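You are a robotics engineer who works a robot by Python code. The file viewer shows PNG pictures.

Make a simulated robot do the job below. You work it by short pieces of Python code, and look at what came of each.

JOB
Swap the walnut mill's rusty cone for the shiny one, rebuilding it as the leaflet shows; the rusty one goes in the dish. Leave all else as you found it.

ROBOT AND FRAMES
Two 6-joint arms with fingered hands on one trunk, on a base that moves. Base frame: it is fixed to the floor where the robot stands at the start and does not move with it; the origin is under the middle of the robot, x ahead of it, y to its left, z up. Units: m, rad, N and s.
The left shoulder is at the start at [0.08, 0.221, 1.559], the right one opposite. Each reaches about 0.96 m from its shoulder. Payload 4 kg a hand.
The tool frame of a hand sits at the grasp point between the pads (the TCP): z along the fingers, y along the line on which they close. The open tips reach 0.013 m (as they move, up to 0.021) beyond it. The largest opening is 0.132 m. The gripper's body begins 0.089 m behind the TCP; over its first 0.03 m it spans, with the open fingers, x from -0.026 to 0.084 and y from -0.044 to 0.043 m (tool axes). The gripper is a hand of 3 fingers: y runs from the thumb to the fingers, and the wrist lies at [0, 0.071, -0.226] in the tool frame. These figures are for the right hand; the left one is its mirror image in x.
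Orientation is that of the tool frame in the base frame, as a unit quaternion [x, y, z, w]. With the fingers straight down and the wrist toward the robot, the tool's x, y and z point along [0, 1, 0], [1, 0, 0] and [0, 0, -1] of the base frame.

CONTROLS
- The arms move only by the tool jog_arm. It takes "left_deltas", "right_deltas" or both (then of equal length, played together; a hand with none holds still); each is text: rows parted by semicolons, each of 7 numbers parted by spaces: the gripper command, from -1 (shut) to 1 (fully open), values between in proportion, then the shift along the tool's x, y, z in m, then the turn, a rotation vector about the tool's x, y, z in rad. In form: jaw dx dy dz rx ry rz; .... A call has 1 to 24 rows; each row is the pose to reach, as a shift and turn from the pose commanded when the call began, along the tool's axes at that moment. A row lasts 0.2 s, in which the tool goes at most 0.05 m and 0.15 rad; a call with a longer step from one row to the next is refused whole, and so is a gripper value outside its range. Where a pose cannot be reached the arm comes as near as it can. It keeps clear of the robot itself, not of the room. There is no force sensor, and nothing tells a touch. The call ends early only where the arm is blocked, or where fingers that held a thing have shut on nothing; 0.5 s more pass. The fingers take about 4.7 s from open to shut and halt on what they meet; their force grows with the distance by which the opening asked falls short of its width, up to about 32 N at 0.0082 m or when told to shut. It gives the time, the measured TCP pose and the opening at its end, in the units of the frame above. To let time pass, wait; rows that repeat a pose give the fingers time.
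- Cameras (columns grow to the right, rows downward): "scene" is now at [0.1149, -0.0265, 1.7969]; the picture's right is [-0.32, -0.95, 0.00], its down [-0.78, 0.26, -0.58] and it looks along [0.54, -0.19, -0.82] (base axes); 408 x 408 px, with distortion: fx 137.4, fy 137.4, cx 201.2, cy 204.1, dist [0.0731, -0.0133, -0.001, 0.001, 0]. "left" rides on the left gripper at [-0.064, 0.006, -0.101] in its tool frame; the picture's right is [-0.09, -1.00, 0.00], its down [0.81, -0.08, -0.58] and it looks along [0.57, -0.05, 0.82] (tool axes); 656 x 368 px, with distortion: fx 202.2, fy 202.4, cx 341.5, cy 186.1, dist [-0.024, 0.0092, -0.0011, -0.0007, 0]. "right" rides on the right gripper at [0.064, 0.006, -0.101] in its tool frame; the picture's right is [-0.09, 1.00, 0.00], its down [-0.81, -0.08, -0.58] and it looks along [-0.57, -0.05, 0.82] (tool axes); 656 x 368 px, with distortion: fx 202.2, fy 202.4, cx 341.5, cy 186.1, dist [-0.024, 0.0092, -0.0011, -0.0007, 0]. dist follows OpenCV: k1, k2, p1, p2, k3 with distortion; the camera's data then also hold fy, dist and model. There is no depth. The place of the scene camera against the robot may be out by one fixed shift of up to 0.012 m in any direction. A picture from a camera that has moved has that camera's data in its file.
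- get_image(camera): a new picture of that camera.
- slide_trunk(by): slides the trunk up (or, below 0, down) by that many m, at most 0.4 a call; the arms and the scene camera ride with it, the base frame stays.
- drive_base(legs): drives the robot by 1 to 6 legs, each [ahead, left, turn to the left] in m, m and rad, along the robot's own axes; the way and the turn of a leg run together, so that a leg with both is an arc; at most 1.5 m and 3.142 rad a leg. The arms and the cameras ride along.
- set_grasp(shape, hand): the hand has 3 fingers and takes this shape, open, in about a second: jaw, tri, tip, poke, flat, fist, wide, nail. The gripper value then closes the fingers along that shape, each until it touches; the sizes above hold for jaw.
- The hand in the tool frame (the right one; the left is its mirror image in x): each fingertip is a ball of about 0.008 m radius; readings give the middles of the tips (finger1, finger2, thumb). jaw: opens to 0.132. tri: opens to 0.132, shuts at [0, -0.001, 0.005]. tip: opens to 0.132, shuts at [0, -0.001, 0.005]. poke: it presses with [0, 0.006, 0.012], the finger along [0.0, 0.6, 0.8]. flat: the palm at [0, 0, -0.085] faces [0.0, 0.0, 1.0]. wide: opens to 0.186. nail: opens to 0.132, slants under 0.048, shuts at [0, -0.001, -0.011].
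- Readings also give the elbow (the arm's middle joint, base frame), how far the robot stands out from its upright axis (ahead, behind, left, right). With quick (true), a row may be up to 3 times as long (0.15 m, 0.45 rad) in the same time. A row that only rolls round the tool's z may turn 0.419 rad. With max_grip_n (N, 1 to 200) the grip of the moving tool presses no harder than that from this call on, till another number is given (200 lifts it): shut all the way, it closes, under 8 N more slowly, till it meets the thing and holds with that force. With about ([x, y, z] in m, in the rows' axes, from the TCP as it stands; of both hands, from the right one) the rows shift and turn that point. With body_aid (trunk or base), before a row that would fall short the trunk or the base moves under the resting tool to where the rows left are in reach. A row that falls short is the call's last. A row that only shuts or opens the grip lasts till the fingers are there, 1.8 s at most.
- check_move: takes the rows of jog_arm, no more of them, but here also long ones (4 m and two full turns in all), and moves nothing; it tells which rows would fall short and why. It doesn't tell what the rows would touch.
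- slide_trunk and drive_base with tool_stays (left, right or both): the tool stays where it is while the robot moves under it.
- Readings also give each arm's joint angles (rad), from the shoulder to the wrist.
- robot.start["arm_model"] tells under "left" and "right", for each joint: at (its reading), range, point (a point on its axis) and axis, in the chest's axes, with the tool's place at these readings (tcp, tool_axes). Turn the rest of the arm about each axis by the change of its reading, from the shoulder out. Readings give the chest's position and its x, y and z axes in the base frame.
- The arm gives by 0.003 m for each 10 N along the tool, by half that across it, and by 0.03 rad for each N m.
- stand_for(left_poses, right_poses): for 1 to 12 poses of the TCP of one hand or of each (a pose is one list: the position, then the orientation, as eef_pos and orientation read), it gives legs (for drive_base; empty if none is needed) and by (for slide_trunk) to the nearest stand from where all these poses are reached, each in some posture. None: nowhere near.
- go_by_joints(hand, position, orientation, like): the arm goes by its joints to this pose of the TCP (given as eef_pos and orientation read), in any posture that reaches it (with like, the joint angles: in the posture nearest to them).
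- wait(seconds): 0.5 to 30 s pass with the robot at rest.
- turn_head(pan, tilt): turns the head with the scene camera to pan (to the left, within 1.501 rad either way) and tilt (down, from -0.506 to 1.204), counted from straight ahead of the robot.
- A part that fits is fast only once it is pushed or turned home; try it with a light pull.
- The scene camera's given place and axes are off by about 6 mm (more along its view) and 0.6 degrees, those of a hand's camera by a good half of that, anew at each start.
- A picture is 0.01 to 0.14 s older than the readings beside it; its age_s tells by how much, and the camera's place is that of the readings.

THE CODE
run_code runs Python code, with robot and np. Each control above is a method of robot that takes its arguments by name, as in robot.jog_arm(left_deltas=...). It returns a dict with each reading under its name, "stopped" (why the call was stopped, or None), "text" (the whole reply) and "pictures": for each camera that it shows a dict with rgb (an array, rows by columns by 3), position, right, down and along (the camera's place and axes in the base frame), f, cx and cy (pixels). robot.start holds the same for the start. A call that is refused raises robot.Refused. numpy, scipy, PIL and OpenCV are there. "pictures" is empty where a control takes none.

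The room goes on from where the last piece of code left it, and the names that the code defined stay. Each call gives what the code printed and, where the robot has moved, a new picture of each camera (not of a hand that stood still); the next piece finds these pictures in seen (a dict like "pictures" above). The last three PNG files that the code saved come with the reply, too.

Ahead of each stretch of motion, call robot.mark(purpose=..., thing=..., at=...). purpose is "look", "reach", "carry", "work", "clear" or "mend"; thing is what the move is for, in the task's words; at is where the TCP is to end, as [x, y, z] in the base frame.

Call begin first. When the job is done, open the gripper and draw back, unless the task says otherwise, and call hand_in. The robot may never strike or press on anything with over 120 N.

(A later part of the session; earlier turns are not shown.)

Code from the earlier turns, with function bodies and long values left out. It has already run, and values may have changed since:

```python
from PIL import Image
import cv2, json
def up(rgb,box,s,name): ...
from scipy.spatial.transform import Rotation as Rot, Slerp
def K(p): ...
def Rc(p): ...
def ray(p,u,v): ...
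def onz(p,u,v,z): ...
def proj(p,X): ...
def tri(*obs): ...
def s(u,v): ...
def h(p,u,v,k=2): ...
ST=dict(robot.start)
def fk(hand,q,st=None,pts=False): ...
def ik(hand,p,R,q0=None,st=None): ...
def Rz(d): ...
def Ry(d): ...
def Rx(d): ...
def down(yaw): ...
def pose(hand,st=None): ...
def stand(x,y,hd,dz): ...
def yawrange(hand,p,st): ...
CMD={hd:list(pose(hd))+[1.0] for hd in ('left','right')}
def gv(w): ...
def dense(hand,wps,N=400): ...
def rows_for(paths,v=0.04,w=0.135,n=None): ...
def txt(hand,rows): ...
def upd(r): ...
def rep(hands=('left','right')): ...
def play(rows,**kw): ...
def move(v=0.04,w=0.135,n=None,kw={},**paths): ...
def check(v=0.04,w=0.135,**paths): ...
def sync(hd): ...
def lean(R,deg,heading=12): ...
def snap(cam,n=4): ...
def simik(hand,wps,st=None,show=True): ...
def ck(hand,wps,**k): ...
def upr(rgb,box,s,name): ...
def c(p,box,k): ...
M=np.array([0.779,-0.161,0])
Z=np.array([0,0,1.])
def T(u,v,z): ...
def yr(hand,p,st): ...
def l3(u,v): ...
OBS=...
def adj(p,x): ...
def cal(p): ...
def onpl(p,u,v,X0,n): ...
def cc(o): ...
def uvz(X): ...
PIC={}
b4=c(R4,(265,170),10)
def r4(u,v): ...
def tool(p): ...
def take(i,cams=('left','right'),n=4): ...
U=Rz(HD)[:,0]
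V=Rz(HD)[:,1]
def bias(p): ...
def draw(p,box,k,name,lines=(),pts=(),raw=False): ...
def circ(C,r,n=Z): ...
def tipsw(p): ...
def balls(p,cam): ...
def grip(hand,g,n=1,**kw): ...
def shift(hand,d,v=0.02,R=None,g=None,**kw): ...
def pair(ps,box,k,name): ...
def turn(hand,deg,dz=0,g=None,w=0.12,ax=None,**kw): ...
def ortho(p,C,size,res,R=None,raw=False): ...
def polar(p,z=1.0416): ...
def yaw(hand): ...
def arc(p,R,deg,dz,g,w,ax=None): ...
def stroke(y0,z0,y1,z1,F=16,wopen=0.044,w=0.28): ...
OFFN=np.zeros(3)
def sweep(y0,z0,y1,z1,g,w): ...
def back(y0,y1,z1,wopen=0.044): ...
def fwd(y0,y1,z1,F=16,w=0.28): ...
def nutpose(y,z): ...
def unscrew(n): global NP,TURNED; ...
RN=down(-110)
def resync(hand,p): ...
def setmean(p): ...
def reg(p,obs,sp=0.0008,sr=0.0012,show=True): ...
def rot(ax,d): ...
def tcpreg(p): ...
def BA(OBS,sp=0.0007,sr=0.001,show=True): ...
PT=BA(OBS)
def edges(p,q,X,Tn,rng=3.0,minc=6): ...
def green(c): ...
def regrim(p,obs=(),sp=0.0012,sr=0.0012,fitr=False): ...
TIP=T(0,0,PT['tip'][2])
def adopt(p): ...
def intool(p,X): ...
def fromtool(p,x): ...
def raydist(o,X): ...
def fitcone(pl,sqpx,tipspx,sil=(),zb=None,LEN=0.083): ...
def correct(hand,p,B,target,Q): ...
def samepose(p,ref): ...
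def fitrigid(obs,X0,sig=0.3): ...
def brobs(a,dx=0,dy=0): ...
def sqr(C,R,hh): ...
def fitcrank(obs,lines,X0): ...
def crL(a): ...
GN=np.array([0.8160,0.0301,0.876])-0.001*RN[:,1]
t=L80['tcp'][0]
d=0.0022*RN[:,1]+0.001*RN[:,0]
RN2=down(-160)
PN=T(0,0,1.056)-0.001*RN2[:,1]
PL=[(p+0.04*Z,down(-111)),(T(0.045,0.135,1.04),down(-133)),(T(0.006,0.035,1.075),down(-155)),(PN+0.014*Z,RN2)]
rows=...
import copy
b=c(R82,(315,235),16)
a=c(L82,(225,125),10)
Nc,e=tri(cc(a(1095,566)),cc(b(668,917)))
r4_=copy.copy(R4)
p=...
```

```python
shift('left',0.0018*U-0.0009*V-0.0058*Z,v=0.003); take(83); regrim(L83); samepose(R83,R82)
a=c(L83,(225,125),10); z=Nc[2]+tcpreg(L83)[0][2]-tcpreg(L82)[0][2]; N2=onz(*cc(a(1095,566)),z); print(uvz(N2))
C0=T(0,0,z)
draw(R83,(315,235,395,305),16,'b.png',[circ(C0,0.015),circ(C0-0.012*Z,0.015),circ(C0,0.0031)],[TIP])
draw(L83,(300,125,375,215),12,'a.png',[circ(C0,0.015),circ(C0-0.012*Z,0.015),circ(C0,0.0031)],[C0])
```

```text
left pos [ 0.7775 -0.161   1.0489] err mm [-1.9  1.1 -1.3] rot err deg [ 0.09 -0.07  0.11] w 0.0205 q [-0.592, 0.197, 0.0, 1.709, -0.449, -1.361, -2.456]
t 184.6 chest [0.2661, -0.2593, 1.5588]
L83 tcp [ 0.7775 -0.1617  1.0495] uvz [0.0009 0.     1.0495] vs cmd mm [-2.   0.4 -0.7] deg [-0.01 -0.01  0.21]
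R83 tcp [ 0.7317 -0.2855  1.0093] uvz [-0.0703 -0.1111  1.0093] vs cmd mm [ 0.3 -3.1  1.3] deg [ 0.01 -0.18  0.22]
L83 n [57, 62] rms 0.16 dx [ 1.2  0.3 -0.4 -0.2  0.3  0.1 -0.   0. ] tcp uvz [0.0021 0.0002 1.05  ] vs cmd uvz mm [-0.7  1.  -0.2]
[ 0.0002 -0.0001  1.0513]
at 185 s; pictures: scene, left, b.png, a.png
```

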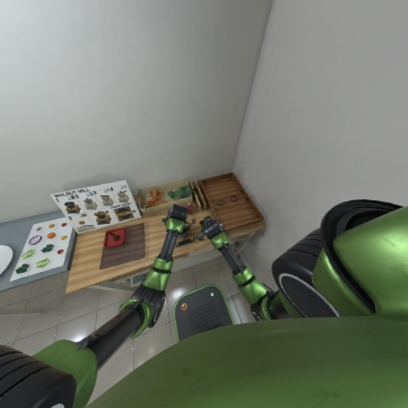

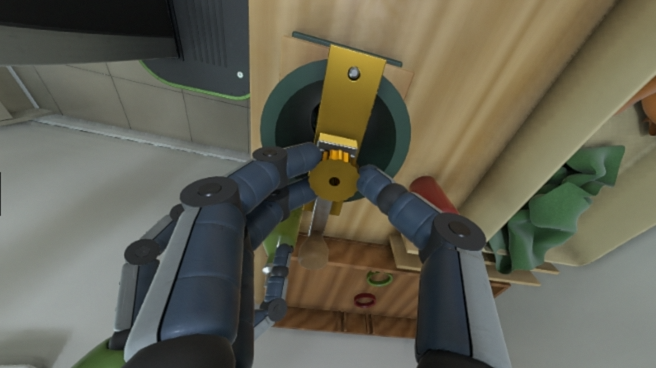

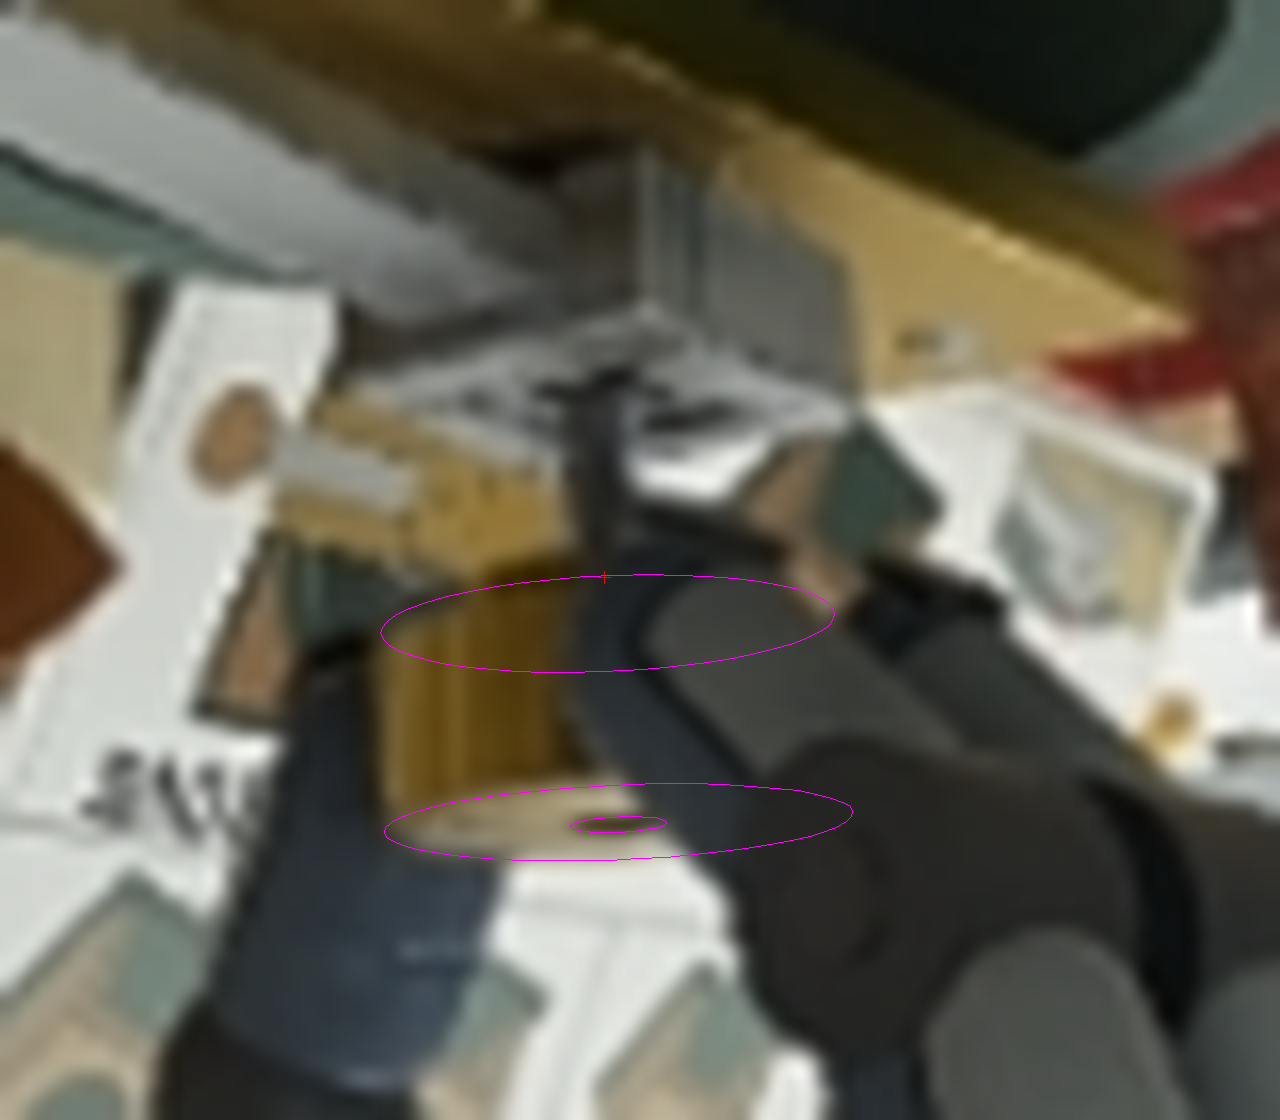

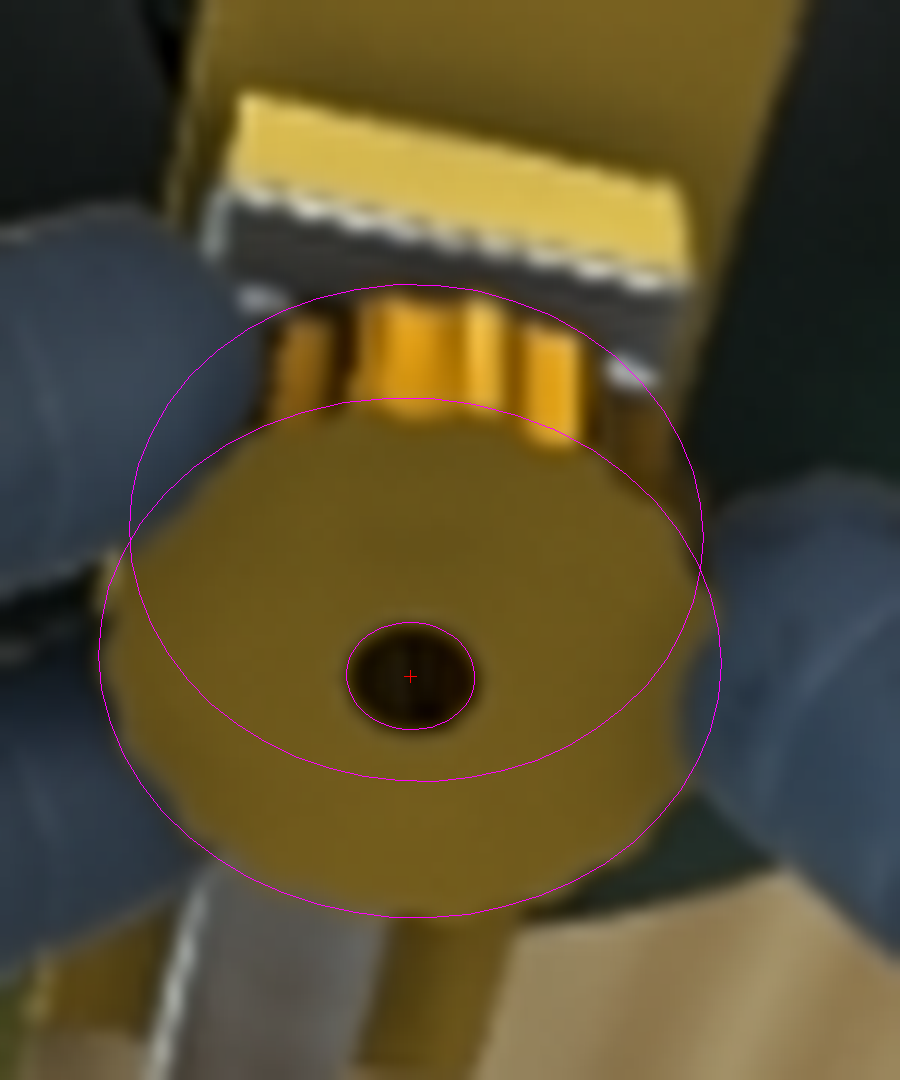

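```python
shift('left',-0.0002*U+0.0002*V-0.009*Z,v=0.002); print(ST['left_fingertips']); take(84); regrim(L84); samepose(R84,R82)
C0=T(0,0,1.0437)
draw(R84,(315,235,395,305),16,'b.png',[circ(C0,0.015),circ(C0-0.012*Z,0.015),circ(C0,0.0031)],[TIP])
draw(L84,(300,125,375,215),12,'a.png',[circ(C0,0.015),circ(C0-0.012*Z,0.015),circ(C0,0.0031)],[C0])
```

```text
left pos [ 0.7776 -0.1604  1.042 ] err mm [-1.6  1.5  0.8] rot err deg [ 0.03 -0.16  0.11] w 0.0205 q [-0.59, 0.195, 0.0, 1.691, -0.449, -1.34, -2.447]
t 185.7 chest [0.2654, -0.2595, 1.5589]
[[-0.0115, 0.018, 0.0052], [0.0117, 0.0189, 0.0054], [0.001, -0.0183, 0.0042]]
L84 tcp [ 0.7768 -0.1611  1.0432] uvz [0.0005 0.0008 1.0432] vs cmd mm [-2.4  0.9  2. ] deg [-0.08 -0.07  0.09]
R84 tcp [ 0.7323 -0.2848  1.0102] uvz [-0.0696 -0.1105  1.0102] vs cmd mm [ 0.9 -2.4  2.2] deg [ 0.23 -0.24  0.24]
L84 n [56, 60] rms 0.16 dx [ 1.4  0.2  0.8 -0.3  0.3  0.1 -0.   0. ] tcp uvz [0.0021 0.0005 1.0427] vs cmd uvz mm [-0.5  1.   1.5]
at 186 s; pictures: scene, left, b.png, a.png
```

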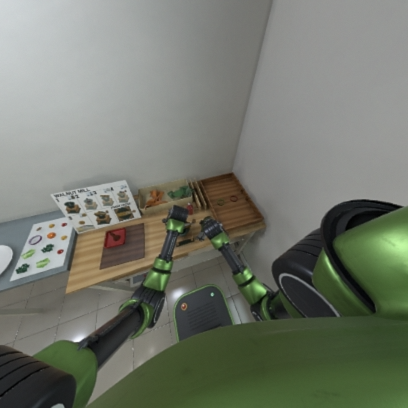

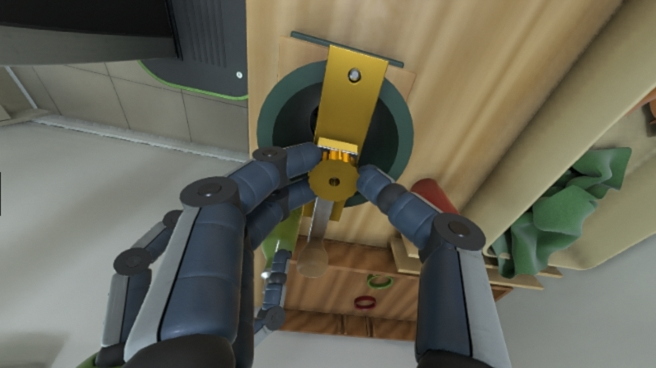

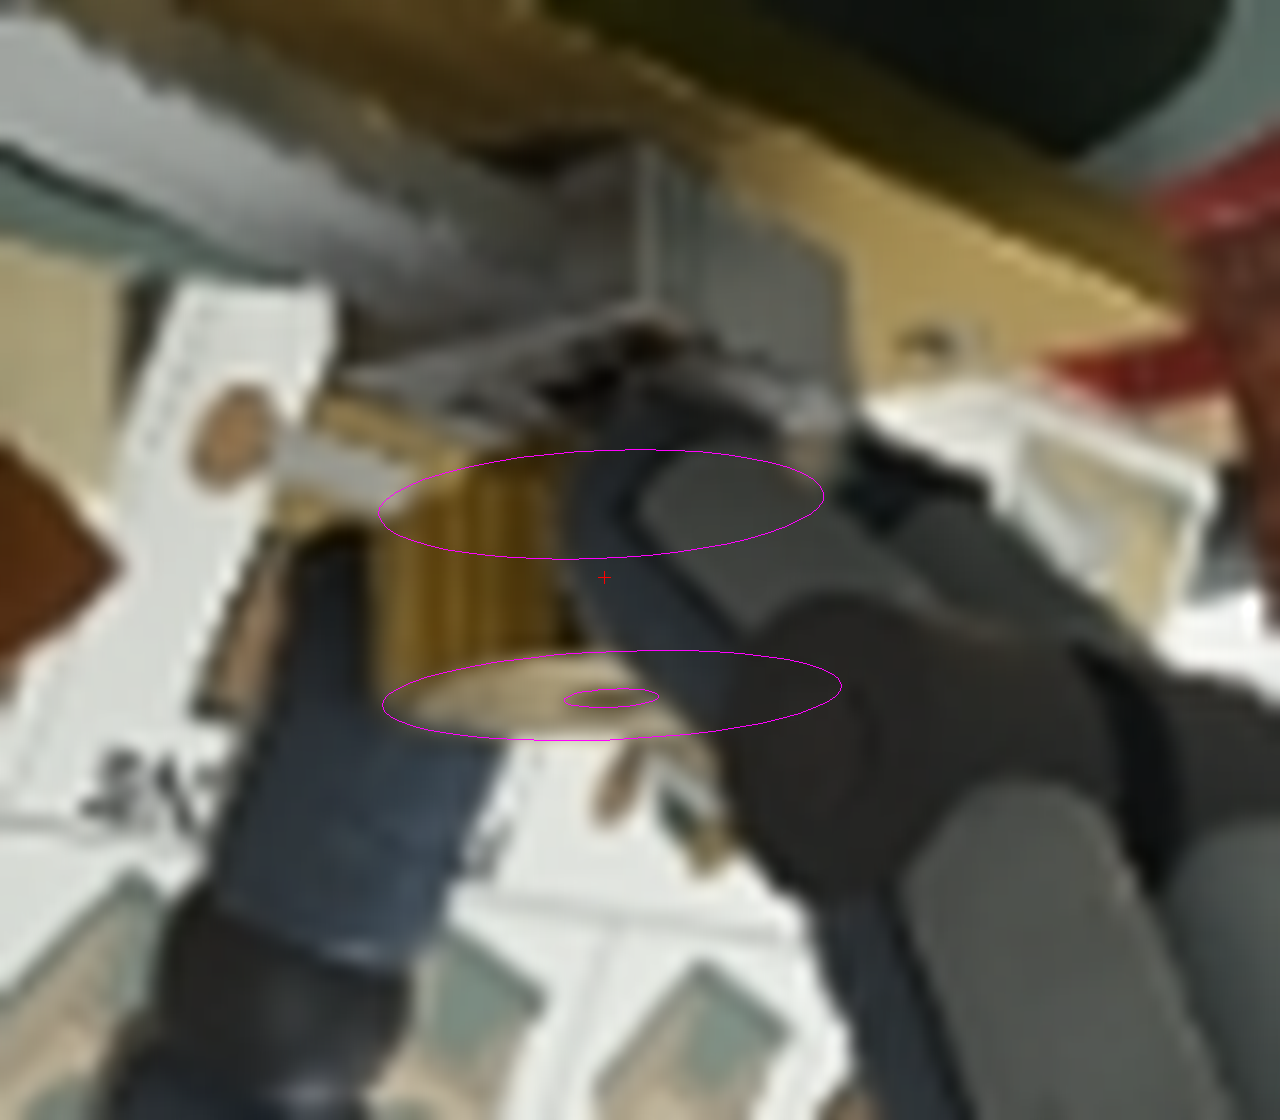

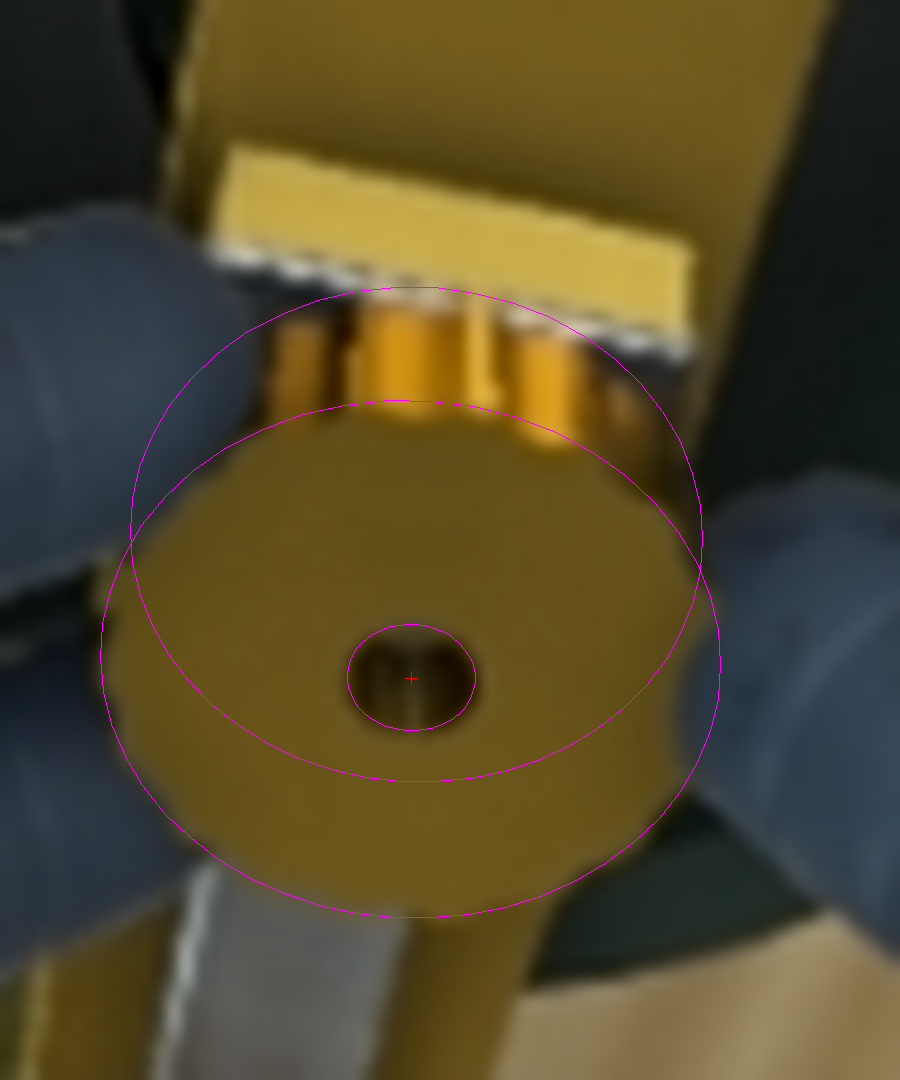

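```python
robot.mark(purpose='work',thing='brass nut of the walnut mill',at=T(0,0,1.04).tolist())
AX=CMD['left'][0]+0.002*RN2[:,1]; YO=0.002
def nutpose(y,z):
    R=down(y); o=np.interp(y,[-186,-160,-92],[0,0,0.0006])*U+np.interp(y,[-186,-160,-92],[-0.0006,0,0.0003])*V
    p=AX+o+OFFN-YO*R[:,1]; p[2]=z; return p,R
z0=CMD['left'][0][2]
play({'left':sweep(-160,z0,-186,z0,-1,0.12)}); SCREW=26; take(85); regrim(L85)
YO=0.0015
back(-186,-92,1.043,wopen=0.04); take(86); regrim(L86)
fwd(-92,-186,1.0415,w=0.25); SCREW+=94; take(87); regrim(L87)
pair([L85,L86,L87],(300,135,375,210),7,'a.png');pair([R85,R86,R87],(330,245,378,290),11,'b.png')
```

```text
left pos [ 0.7778 -0.1621  1.0417] err mm [-1.6  1.3  0.5] rot err deg [0.25 0.07 0.25] w 0.0205 q [-0.529, 0.166, 0.0, 1.73, -0.141, -1.211, -2.939]
t 186.9 chest [0.2639, -0.2596, 1.5589]
L85 tcp [ 0.7786 -0.1612  1.0426] uvz [0.0022 0.0002 1.0426] vs cmd mm [-0.8  2.2  1.4] deg [0.19 0.14 0.25]
R85 tcp [ 0.7322 -0.2845  1.0102] uvz [-0.0697 -0.1102  1.0102] vs cmd mm [ 0.8 -2.1  2.2] deg [ 0.21 -0.25  0.24]
L85 n [53, 57] rms 0.16 dx [ 0.3  0.4  0.6 -0.2  0.2  0.1 -0.   0. ] tcp uvz [ 0.0023 -0.0006  1.0423] vs cmd uvz mm [-0.2  1.5  1.1]
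left pos [ 0.7772 -0.1589  1.0422] err mm [-0.7  1.8 -0.8] rot err deg [ 0.34 -0.12  0.05] w 0.0397 q [-0.63, 0.396, 0.0, 1.403, -0.721, -1.981, -1.435]
t 189.5 chest [0.2658, -0.2601, 1.5596]
L86 tcp [ 0.7759 -0.1582  1.0427] uvz [0.0002 0.0038 1.0427] vs cmd mm [-2.   2.5 -0.3] deg [ 0.43 -0.05  0.24]
R86 tcp [ 0.7329 -0.2857  1.0097] uvz [-0.0692 -0.1115  1.0097] vs cmd mm [ 1.6 -3.3  1.7] deg [ 0.17 -0.29  0.23]
L86 n [61, 70] rms 0.22 dx [-0.6  1.5  1.4 -0.6  0.   0.  -0.   0. ] tcp uvz [0.0022 0.0029 1.0424] vs cmd uvz mm [ 0.6  2.  -0.6]
left pos [ 0.7774 -0.1637  1.0423] err mm [-1.5 -0.3  0.8] rot err deg [ 0.48 -0.19 -0.16] w 0.0218 q [-0.534, 0.161, 0.0, 1.733, -0.145, -1.208, -2.939]
t 192.5 chest [0.2658, -0.2612, 1.5593]
[[-0.0113, 0.0205, 0.0051], [0.0126, 0.0183, 0.0044], [0.0005, -0.0179, 0.0027]]
L87 tcp [ 0.7783 -0.165   1.0424] uvz [ 0.0011 -0.0034  1.0424] vs cmd mm [-0.6 -1.6  0.9] deg [ 0.44 -0.04  0.07]
R87 tcp [ 0.7312 -0.2851  1.0088] uvz [-0.0707 -0.1105  1.0088] vs cmd mm [-0.1 -2.6  0.8] deg [ 0.08 -0.21  0.3 ]
L87 n [56, 57] rms 0.15 dx [ 0.2 -1.1 -0.1  0.   0.1  0.  -0.   0. ] tcp uvz [ 0.0015 -0.0025  1.0419] vs cmd uvz mm [-0.5 -0.6  0.4]
at 192 s; pictures: scene, left, a.png, b.png
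```

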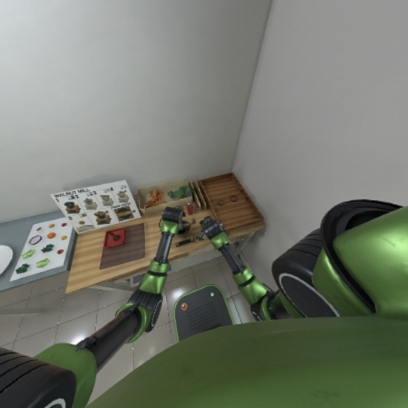

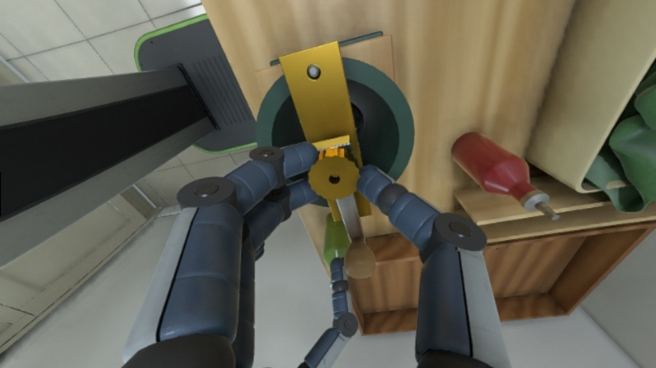

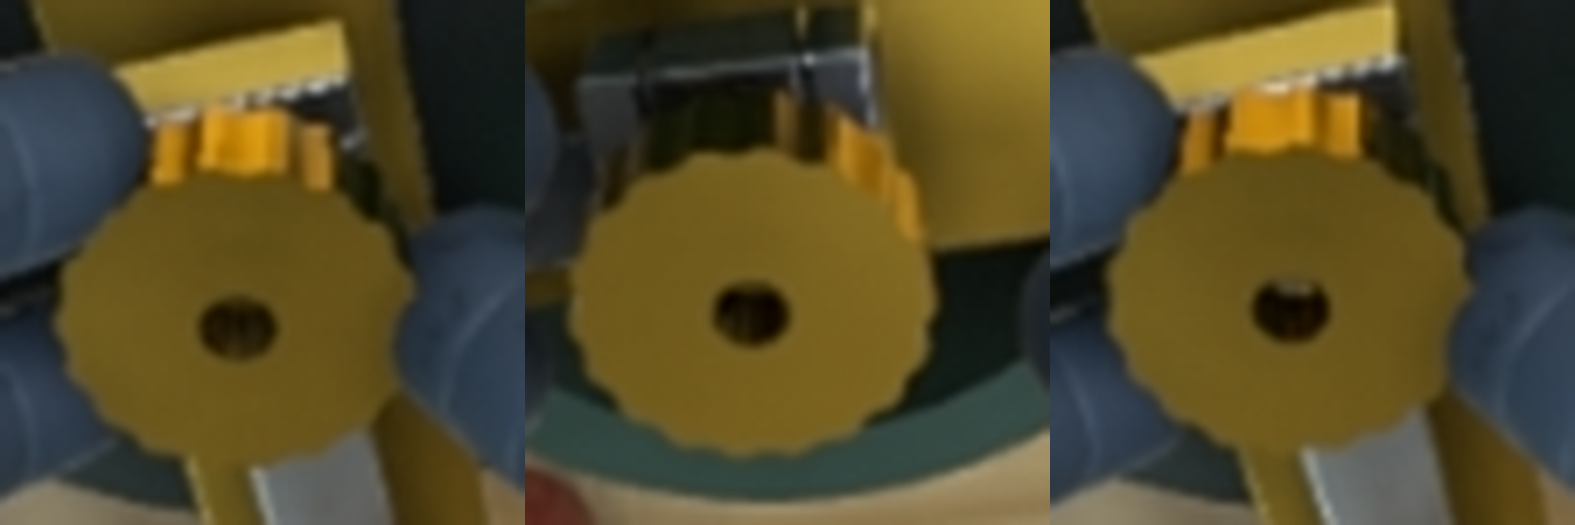

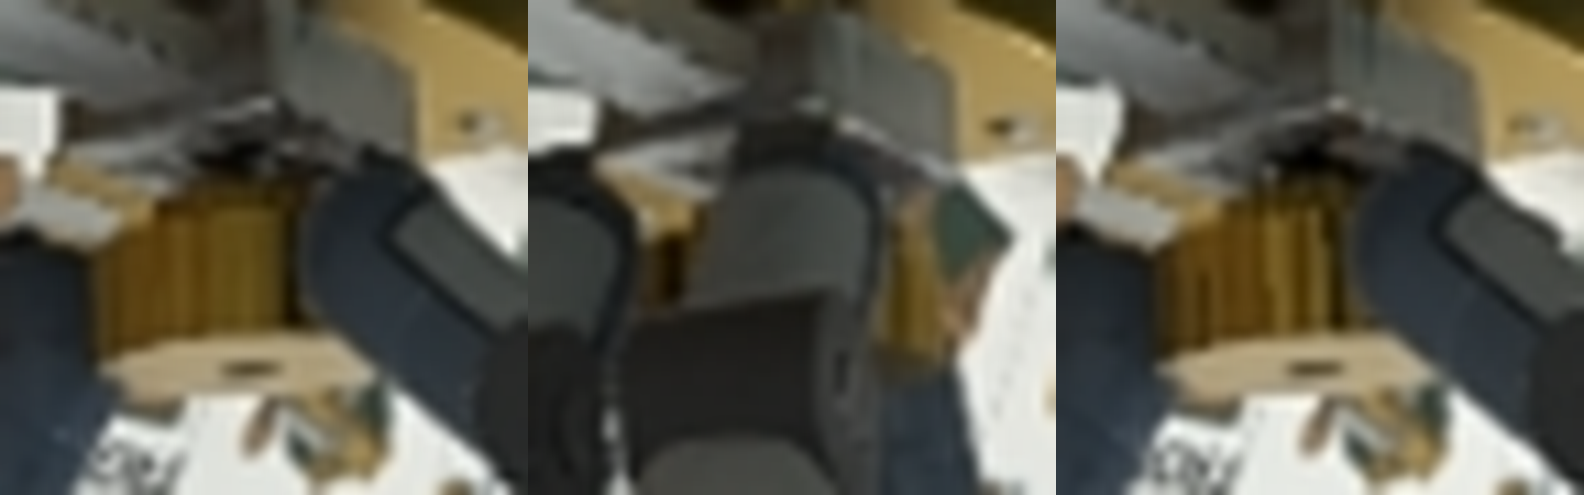

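```python
def nutpose(y,z):
    R=down(y); o=np.interp(y,[-186,-160,-92],[-0.0003,-0.0003,-0.0017])*U+np.interp(y,[-186,-160,-92],[0.0003,0.0001,-0.0009])*V
    p=AX+o+OFFN-YO*R[:,1]; p[2]=z; return p,R
def nutz(p,ref=R82):
    g=lambda q:cv2.cvtColor(q['rgb'],cv2.COLOR_RGB2GRAY).astype(np.float32)
    W=np.eye(2,3,dtype=np.float32); sl=(slice(100,240),slice(290,395))
    _,W=cv2.findTransformECC(g(ref)[sl],g(p)[sl],W,cv2.MOTION_TRANSLATION,(3,100,1e-6),None,1)
    prof=g(p)[271:283,351:355].mean(1); i=3+np.argmin((prof-0.5*(np.roll(prof,2)+np.roll(prof,-2)))[3:9]); w=np.clip(min(prof[i-2],prof[i+2])-prof[i-1:i+2],0,None)
    v=271+i+(w*[-1,0,1]).sum()/max(w.sum(),1e-6)
    return round(onpl(cal(ref),352.5,v-W[1,2],M,(ref['position']-M)*[1,1,0])[2],5),W[:,2].round(2)
print(nutz(R85),nutz(R87))
NP=88
import io,contextlib
def screw(n,F=16,press=0.0008,y1=-186,w=0.3):
    global NP,SCREW
    for it in range(n):
        zt=max(1.0437-SCREW/360*0.001,1.0407)
        with contextlib.redirect_stdout(io.StringIO()) as o:
            back(yaw('left')%360-360,-92,zt-0.0002,wopen=0.04); take(NP,('left',))
            fwd(-92,y1,zt-0.0005-press,F=F,w=w); SCREW+=-92-y1; take(NP+1); NP+=2
        if 'STOPPED' in o.getvalue(): print(o.getvalue()); break
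        L=PIC['L%d'%(NP-1)]
        print(SCREW,'nut z',nutz(PIC['R%d'%(NP-1)]),'tips y',L['tips'][:,1],'err',(bias(L)*1000).round(1),np.degrees(Rot.from_matrix(L['tcp'][1]@CMD['left'][1].T).as_rotvec()).round(2))
    pair([PIC['L%d'%(NP-2)],PIC['L%d'%(NP-1)]],(300,135,375,210),10,'a.png');pair([R85,PIC['R%d'%(NP-1)]],(330,245,378,290),14,'b.png')
screw(3)
```

```text
(np.float64(1.04351), array([-0.4 ,  0.15], dtype=float32)) (np.float64(1.04321), array([0.21, 0.46], dtype=float32))
214 nut z (np.float64(1.04312), array([-0.03,  0.09], dtype=float32)) tips y [ 0.0173  0.0184 -0.0181] err [-0.9  2.2  0.6] [ 0.43 -0.06  0.19]
308 nut z (np.float64(1.04286), array([-0.46, -0.1 ], dtype=float32)) tips y [ 0.0183  0.0191 -0.0196] err [-1.2  1.8 -0.7] [ 0.18  0.06 -0.17]
402 nut z (np.float64(1.04248), array([0.06, 0.3 ], dtype=float32)) tips y [ 0.0178  0.0187 -0.019 ] err [0.3 0.6 0.4] [ 0.31 -0.24  0.09]
at 209 s; pictures: scene, a.png, b.png
```

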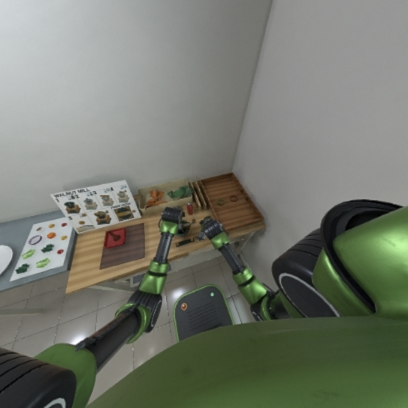

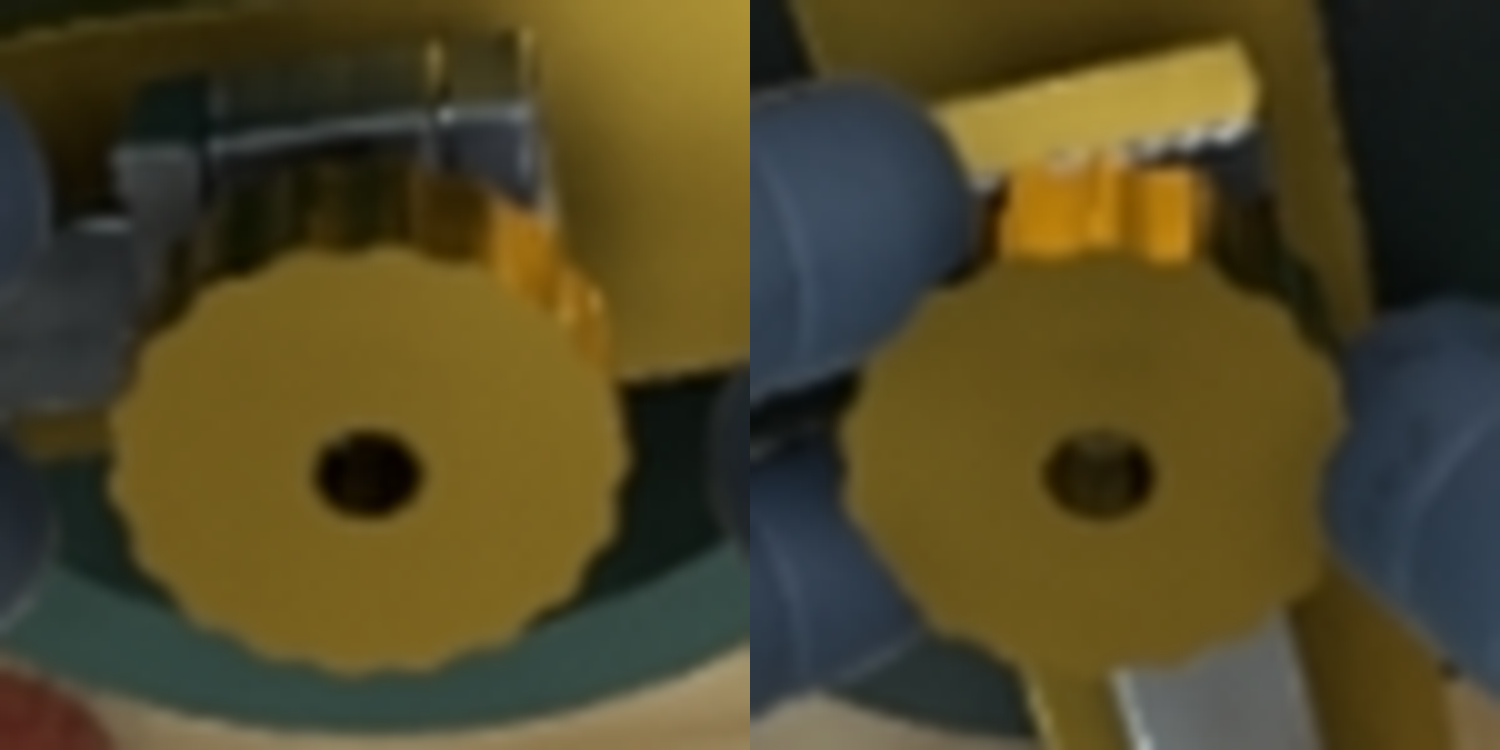

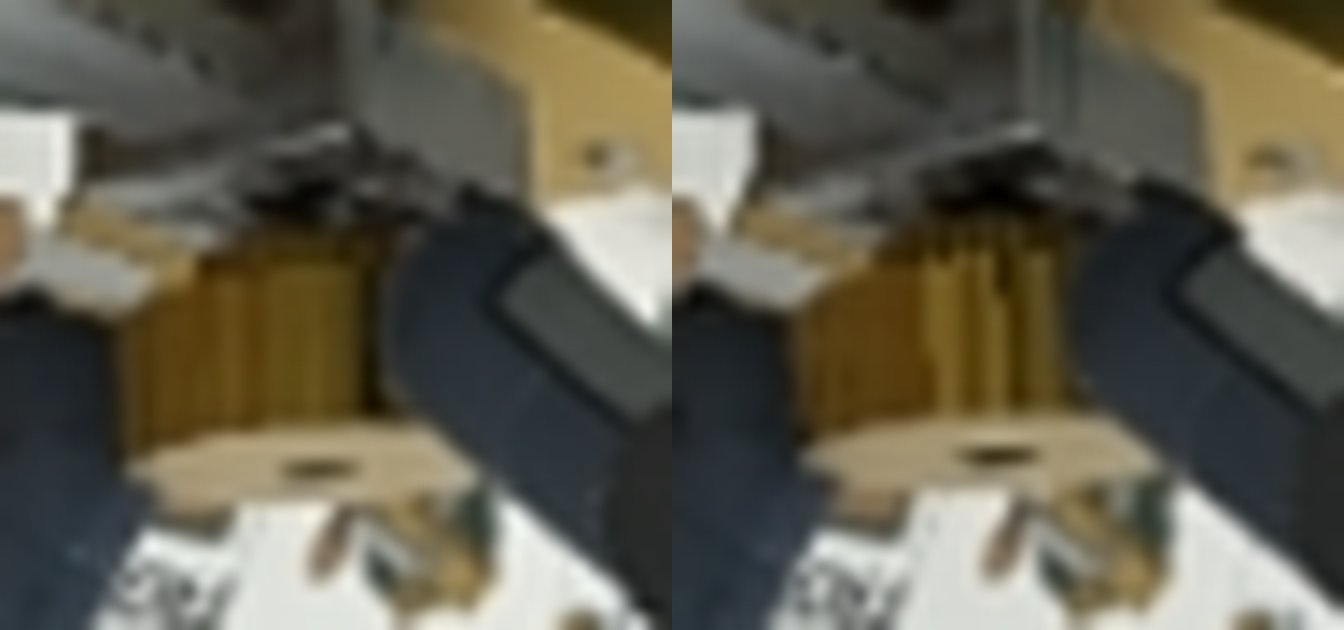

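```python
screw(6,press=0.0003,w=0.34)
```

```text
496 nut z (np.float64(1.04232), array([0.08, 0.18], dtype=float32)) tips y [ 0.0172  0.018  -0.0187] err [-2.2  1.5 -0.2] [ 0.22 -0.3   0.06]
590 nut z (np.float64(1.04185), array([-0.11,  0.28], dtype=float32)) tips y [ 0.0185  0.0179 -0.0184] err [ 0.7  1.8 -1.5] [ 0.27 -0.05 -0.13]
684 nut z (np.float64(1.04161), array([-0.34,  0.17], dtype=float32)) tips y [ 0.0175  0.0193 -0.0176] err [-0.7  1.9 -1.1] [ 0.24 -0.13  0.03]
778 nut z (np.float64(1.0415), array([0.15, 0.04], dtype=float32)) tips y [ 0.0182  0.0191 -0.0192] err [ 0.5  0.  -0.1] [ 0.2   0.01 -0.01]
872 nut z (np.float64(1.04114), array([0.07, 0.07], dtype=float32)) tips y [ 0.0184  0.0185 -0.0193] err [-1.7  1.8 -1.2] [ 0.57 -0.19 -0.28]
966 nut z (np.float64(1.04107), array([-0.07, -0.13], dtype=float32)) tips y [ 0.0181  0.0189 -0.0179] err [ 0.1  2.3 -1.2] [ 0.38 -0.02  0.02]
at 242 s; pictures: scene, a.png, b.png
```

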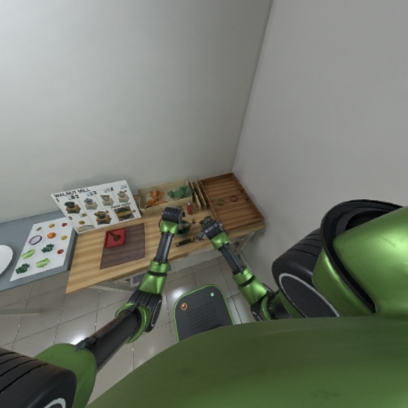

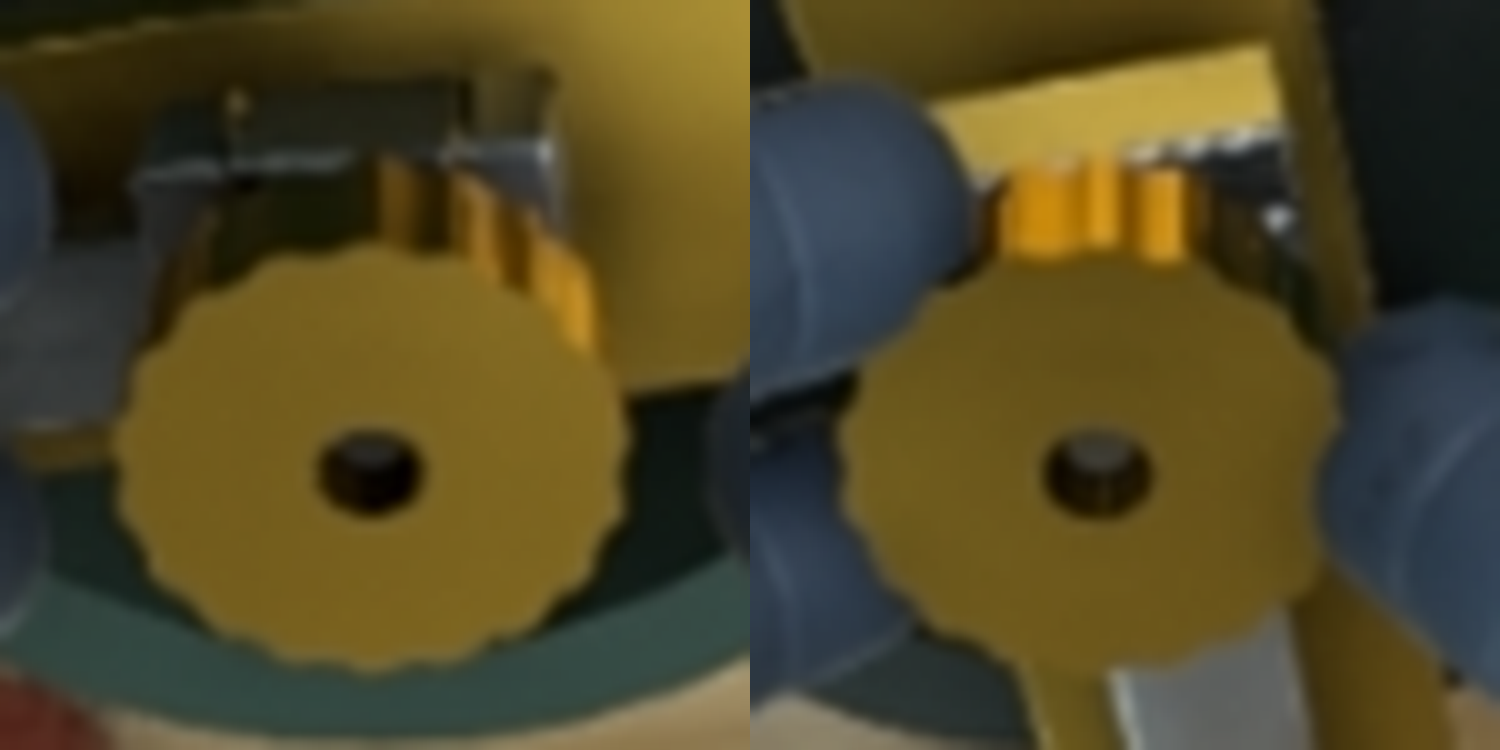

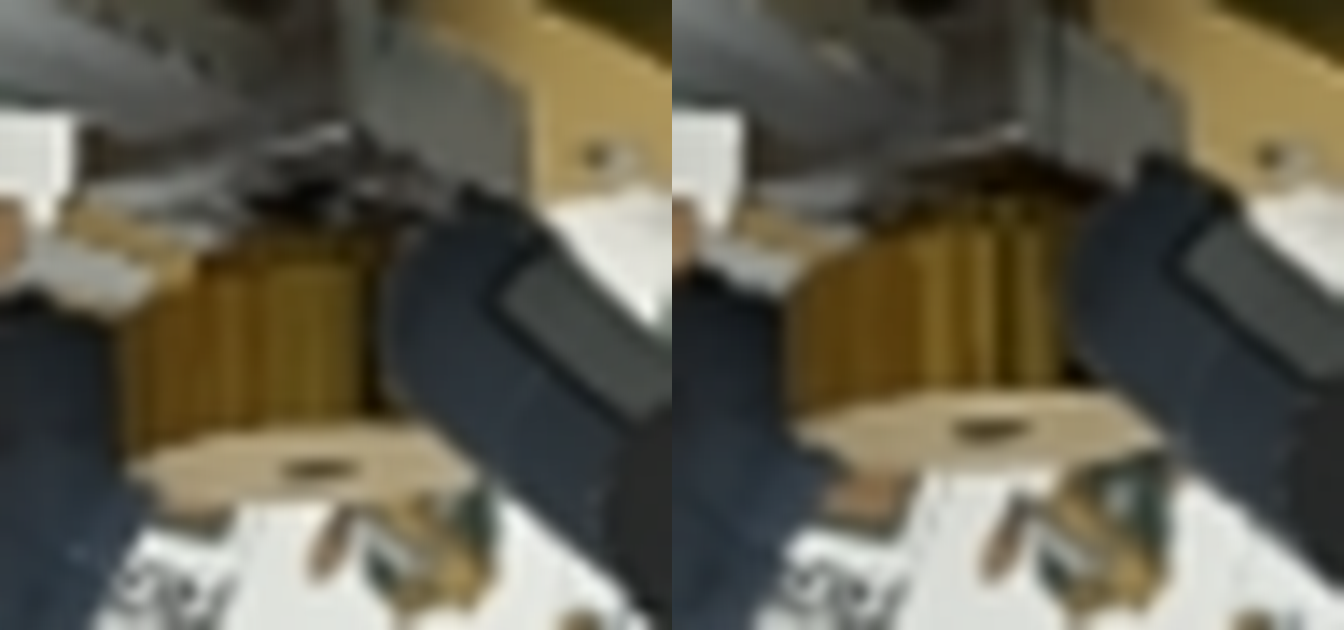

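```python
print(SCREW, NP, CMD['left'][0], yaw('left'), CMD['left'][2])
```

```text
966 106 [ 0.7785 -0.1626  1.0405] 174.00000000000003 -1
at 242 s; pictures: none, as the robot has not moved
```

```python
robot.mark(purpose='work',thing='brass nut',at=[float(x) for x in CMD['left'][0]])
screw(1)
print(ST['text'] if 'text' in ST else ST.keys())
```

```text
1060 nut z (np.float64(1.04065), array([-0.13, -0.06], dtype=float32)) tips y [ 0.0184  0.0185 -0.0189] err [ 0.1  1.4 -1.3] [0.22 0.03 0.11]
t: 247.2
left_eef_pos: [0.7767, -0.161, 1.0381]
left_orientation: [-0.669, 0.743, 0.001, 0.002]
left_grip_width: 0.0238
left_shape: jaw
left_fingertips: [[-0.0122, 0.0184, 0.0048], [0.0117, 0.0185, 0.0047], [-0.0001, -0.0189, 0.0028]]
left_joint angles: [-0.529, 0.157, 0.0, 1.73, -0.14, -1.199, -2.941]
left_elbow: [0.3838, -0.0534, 1.1937]
right_eef_pos: [0.7312, -0.2852, 1.0106]
right_orientation: [-0.566, 0.805, 0.1, 0.145]
right_grip_width: 0.0717
right_shape: jaw
right_fingertips: [[0.0123, 0.0445, 0.0054], [-0.0122, 0.0434, 0.0047], [0.0005, -0.0448, 0.0041]]
right_joint angles: [-0.236, -0.281, 0.0, 2.063, -0.328, -1.079, -2.155]
right_elbow: [0.3302, -0.4876, 1.1853]
left joints allow a turn about the tool's z of: [0.0, -1.571]
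trunk travel left (down, up): [-0.811, 0.029]
robot x, y, heading: [0.2641, -0.2604, 0.224]
stands out: [0.587, 0.29, 0.318, 0.308]
chest position: [0.2651, -0.2595, 1.5587]
chest axes: [[0.9741, 0.2259, -0.0009], [-0.2259, 0.9741, 0.0005], [0.001, -0.0003, 1.0]]
head pan, tilt: [-0.326, 0.955]
at 247 s; pictures: scene, a.png, b.png
```

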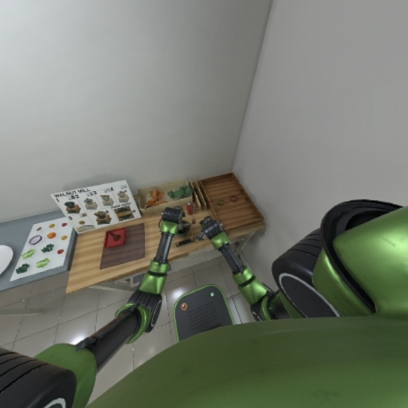

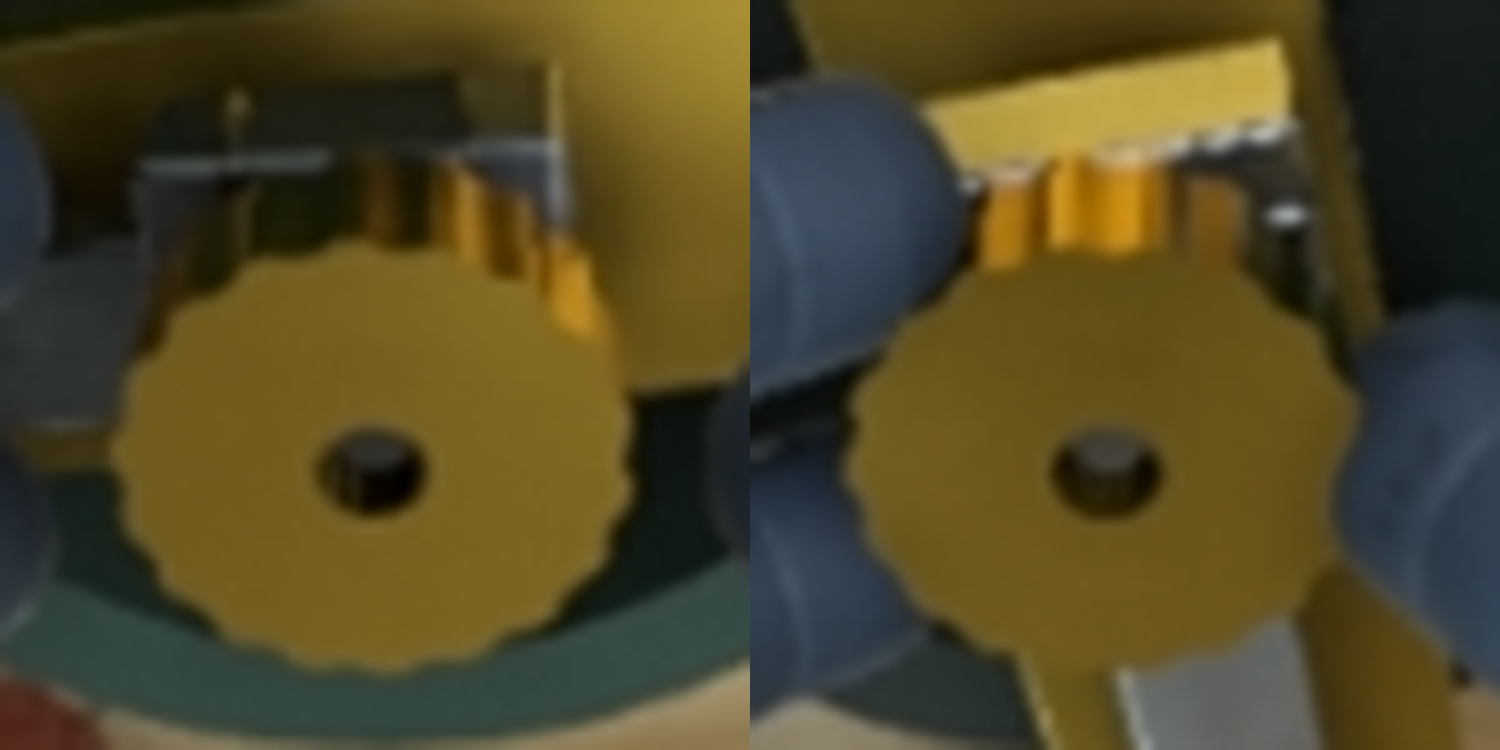

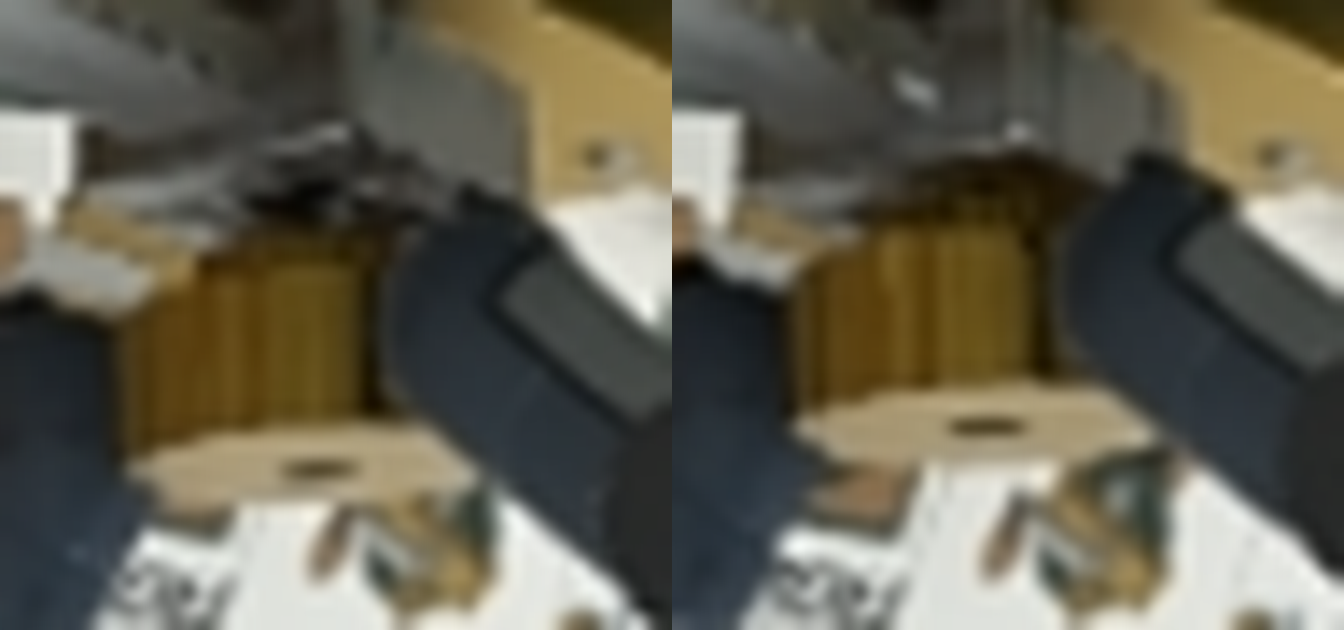

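```python
def rep():
    global NP
    with contextlib.redirect_stdout(io.StringIO()): take(NP)
    L=PIC['L%d'%NP]; R_=PIC['R%d'%NP]; NP+=1
    print(L['name'],SCREW,'nut z',nutz(R_),'tips',L['tips'].tolist(),'err',(bias(L)*1000).round(1),np.degrees(Rot.from_matrix(L['tcp'][1]@CMD['left'][1].T).as_rotvec()).round(2))
    return L,R_
back(-186,-92,1.0405,wopen=0.04); La,Ra=rep()
fwd(-92,-132,1.0396,F=20,w=0.15); SCREW+=40; Lb,Rb=rep()
pair([La,Lb],(300,135,375,210),10,'a.png')
from PIL import Image
Image.fromarray(np.vstack([polar(La),polar(Lb)]).clip(0,255).astype(np.uint8)).save('b.png')
pair([R107,Rb],(220,60,480,330),3,'c.png')
```

```text
Traceback (most recent call last):
  File "code82", line 7, in <module>
    back(-186,-92,1.0405,wopen=0.04); La,Ra=rep()
    ~~~~^^^^^^^^^^^^^^^^^^^^^^^^^^^^
  File "code30", line 9, in back
    p,R,_=CMD['left']; play({'left':[(p,R,gv(wopen))]+sweep(y0,p[2],y1,z1,gv(wopen),0.34)})
                       ~~~~^^^^^^^^^^^^^^^^^^^^^^^^^^^^^^^^^^^^^^^^^^^^^^^^^^^^^^^^^^^^^^^^
  File "code6", line 41, in play
    rep(rows.keys()); return r
    ~~~^^^^^^^^^^^^^
TypeError: rep() takes 0 positional arguments but 1 was given
at 250 s; pictures: scene, left
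```

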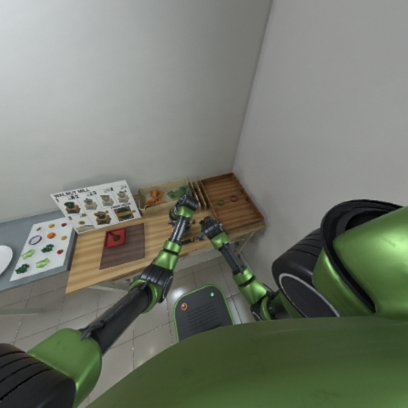

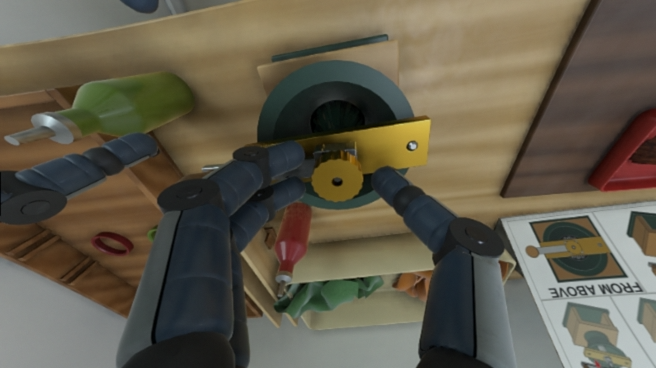

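```python
nutrep=rep
def rep(hands):
    for h in hands: print(h,'t',ST['t'],'pos',ST[h+'_eef_pos'],'q',ST[h+'_orientation'],'w',ST[h+'_grip_width'],'joints',ST[h+'_joint angles'])
rep(['left','right']); print(CMD['left'][0],yaw('left'),CMD['left'][2])
```

```text
left t 249.8 pos [0.7734, -0.16, 1.0393] q [1.0, -0.016, 0.002, -0.005] w 0.0404 joints [-0.637, 0.393, 0.0, 1.401, -0.723, -1.979, -1.426]
right t 249.8 pos [0.7326, -0.2838, 1.0105] q [-0.566, 0.805, 0.1, 0.145] w 0.0717 joints [-0.236, -0.283, 0.0, 2.065, -0.328, -1.079, -2.155]
[ 0.7759 -0.1624  1.0405] -92.0 -0.3939393939393939
at 250 s; pictures: none, as the robot has not moved
```

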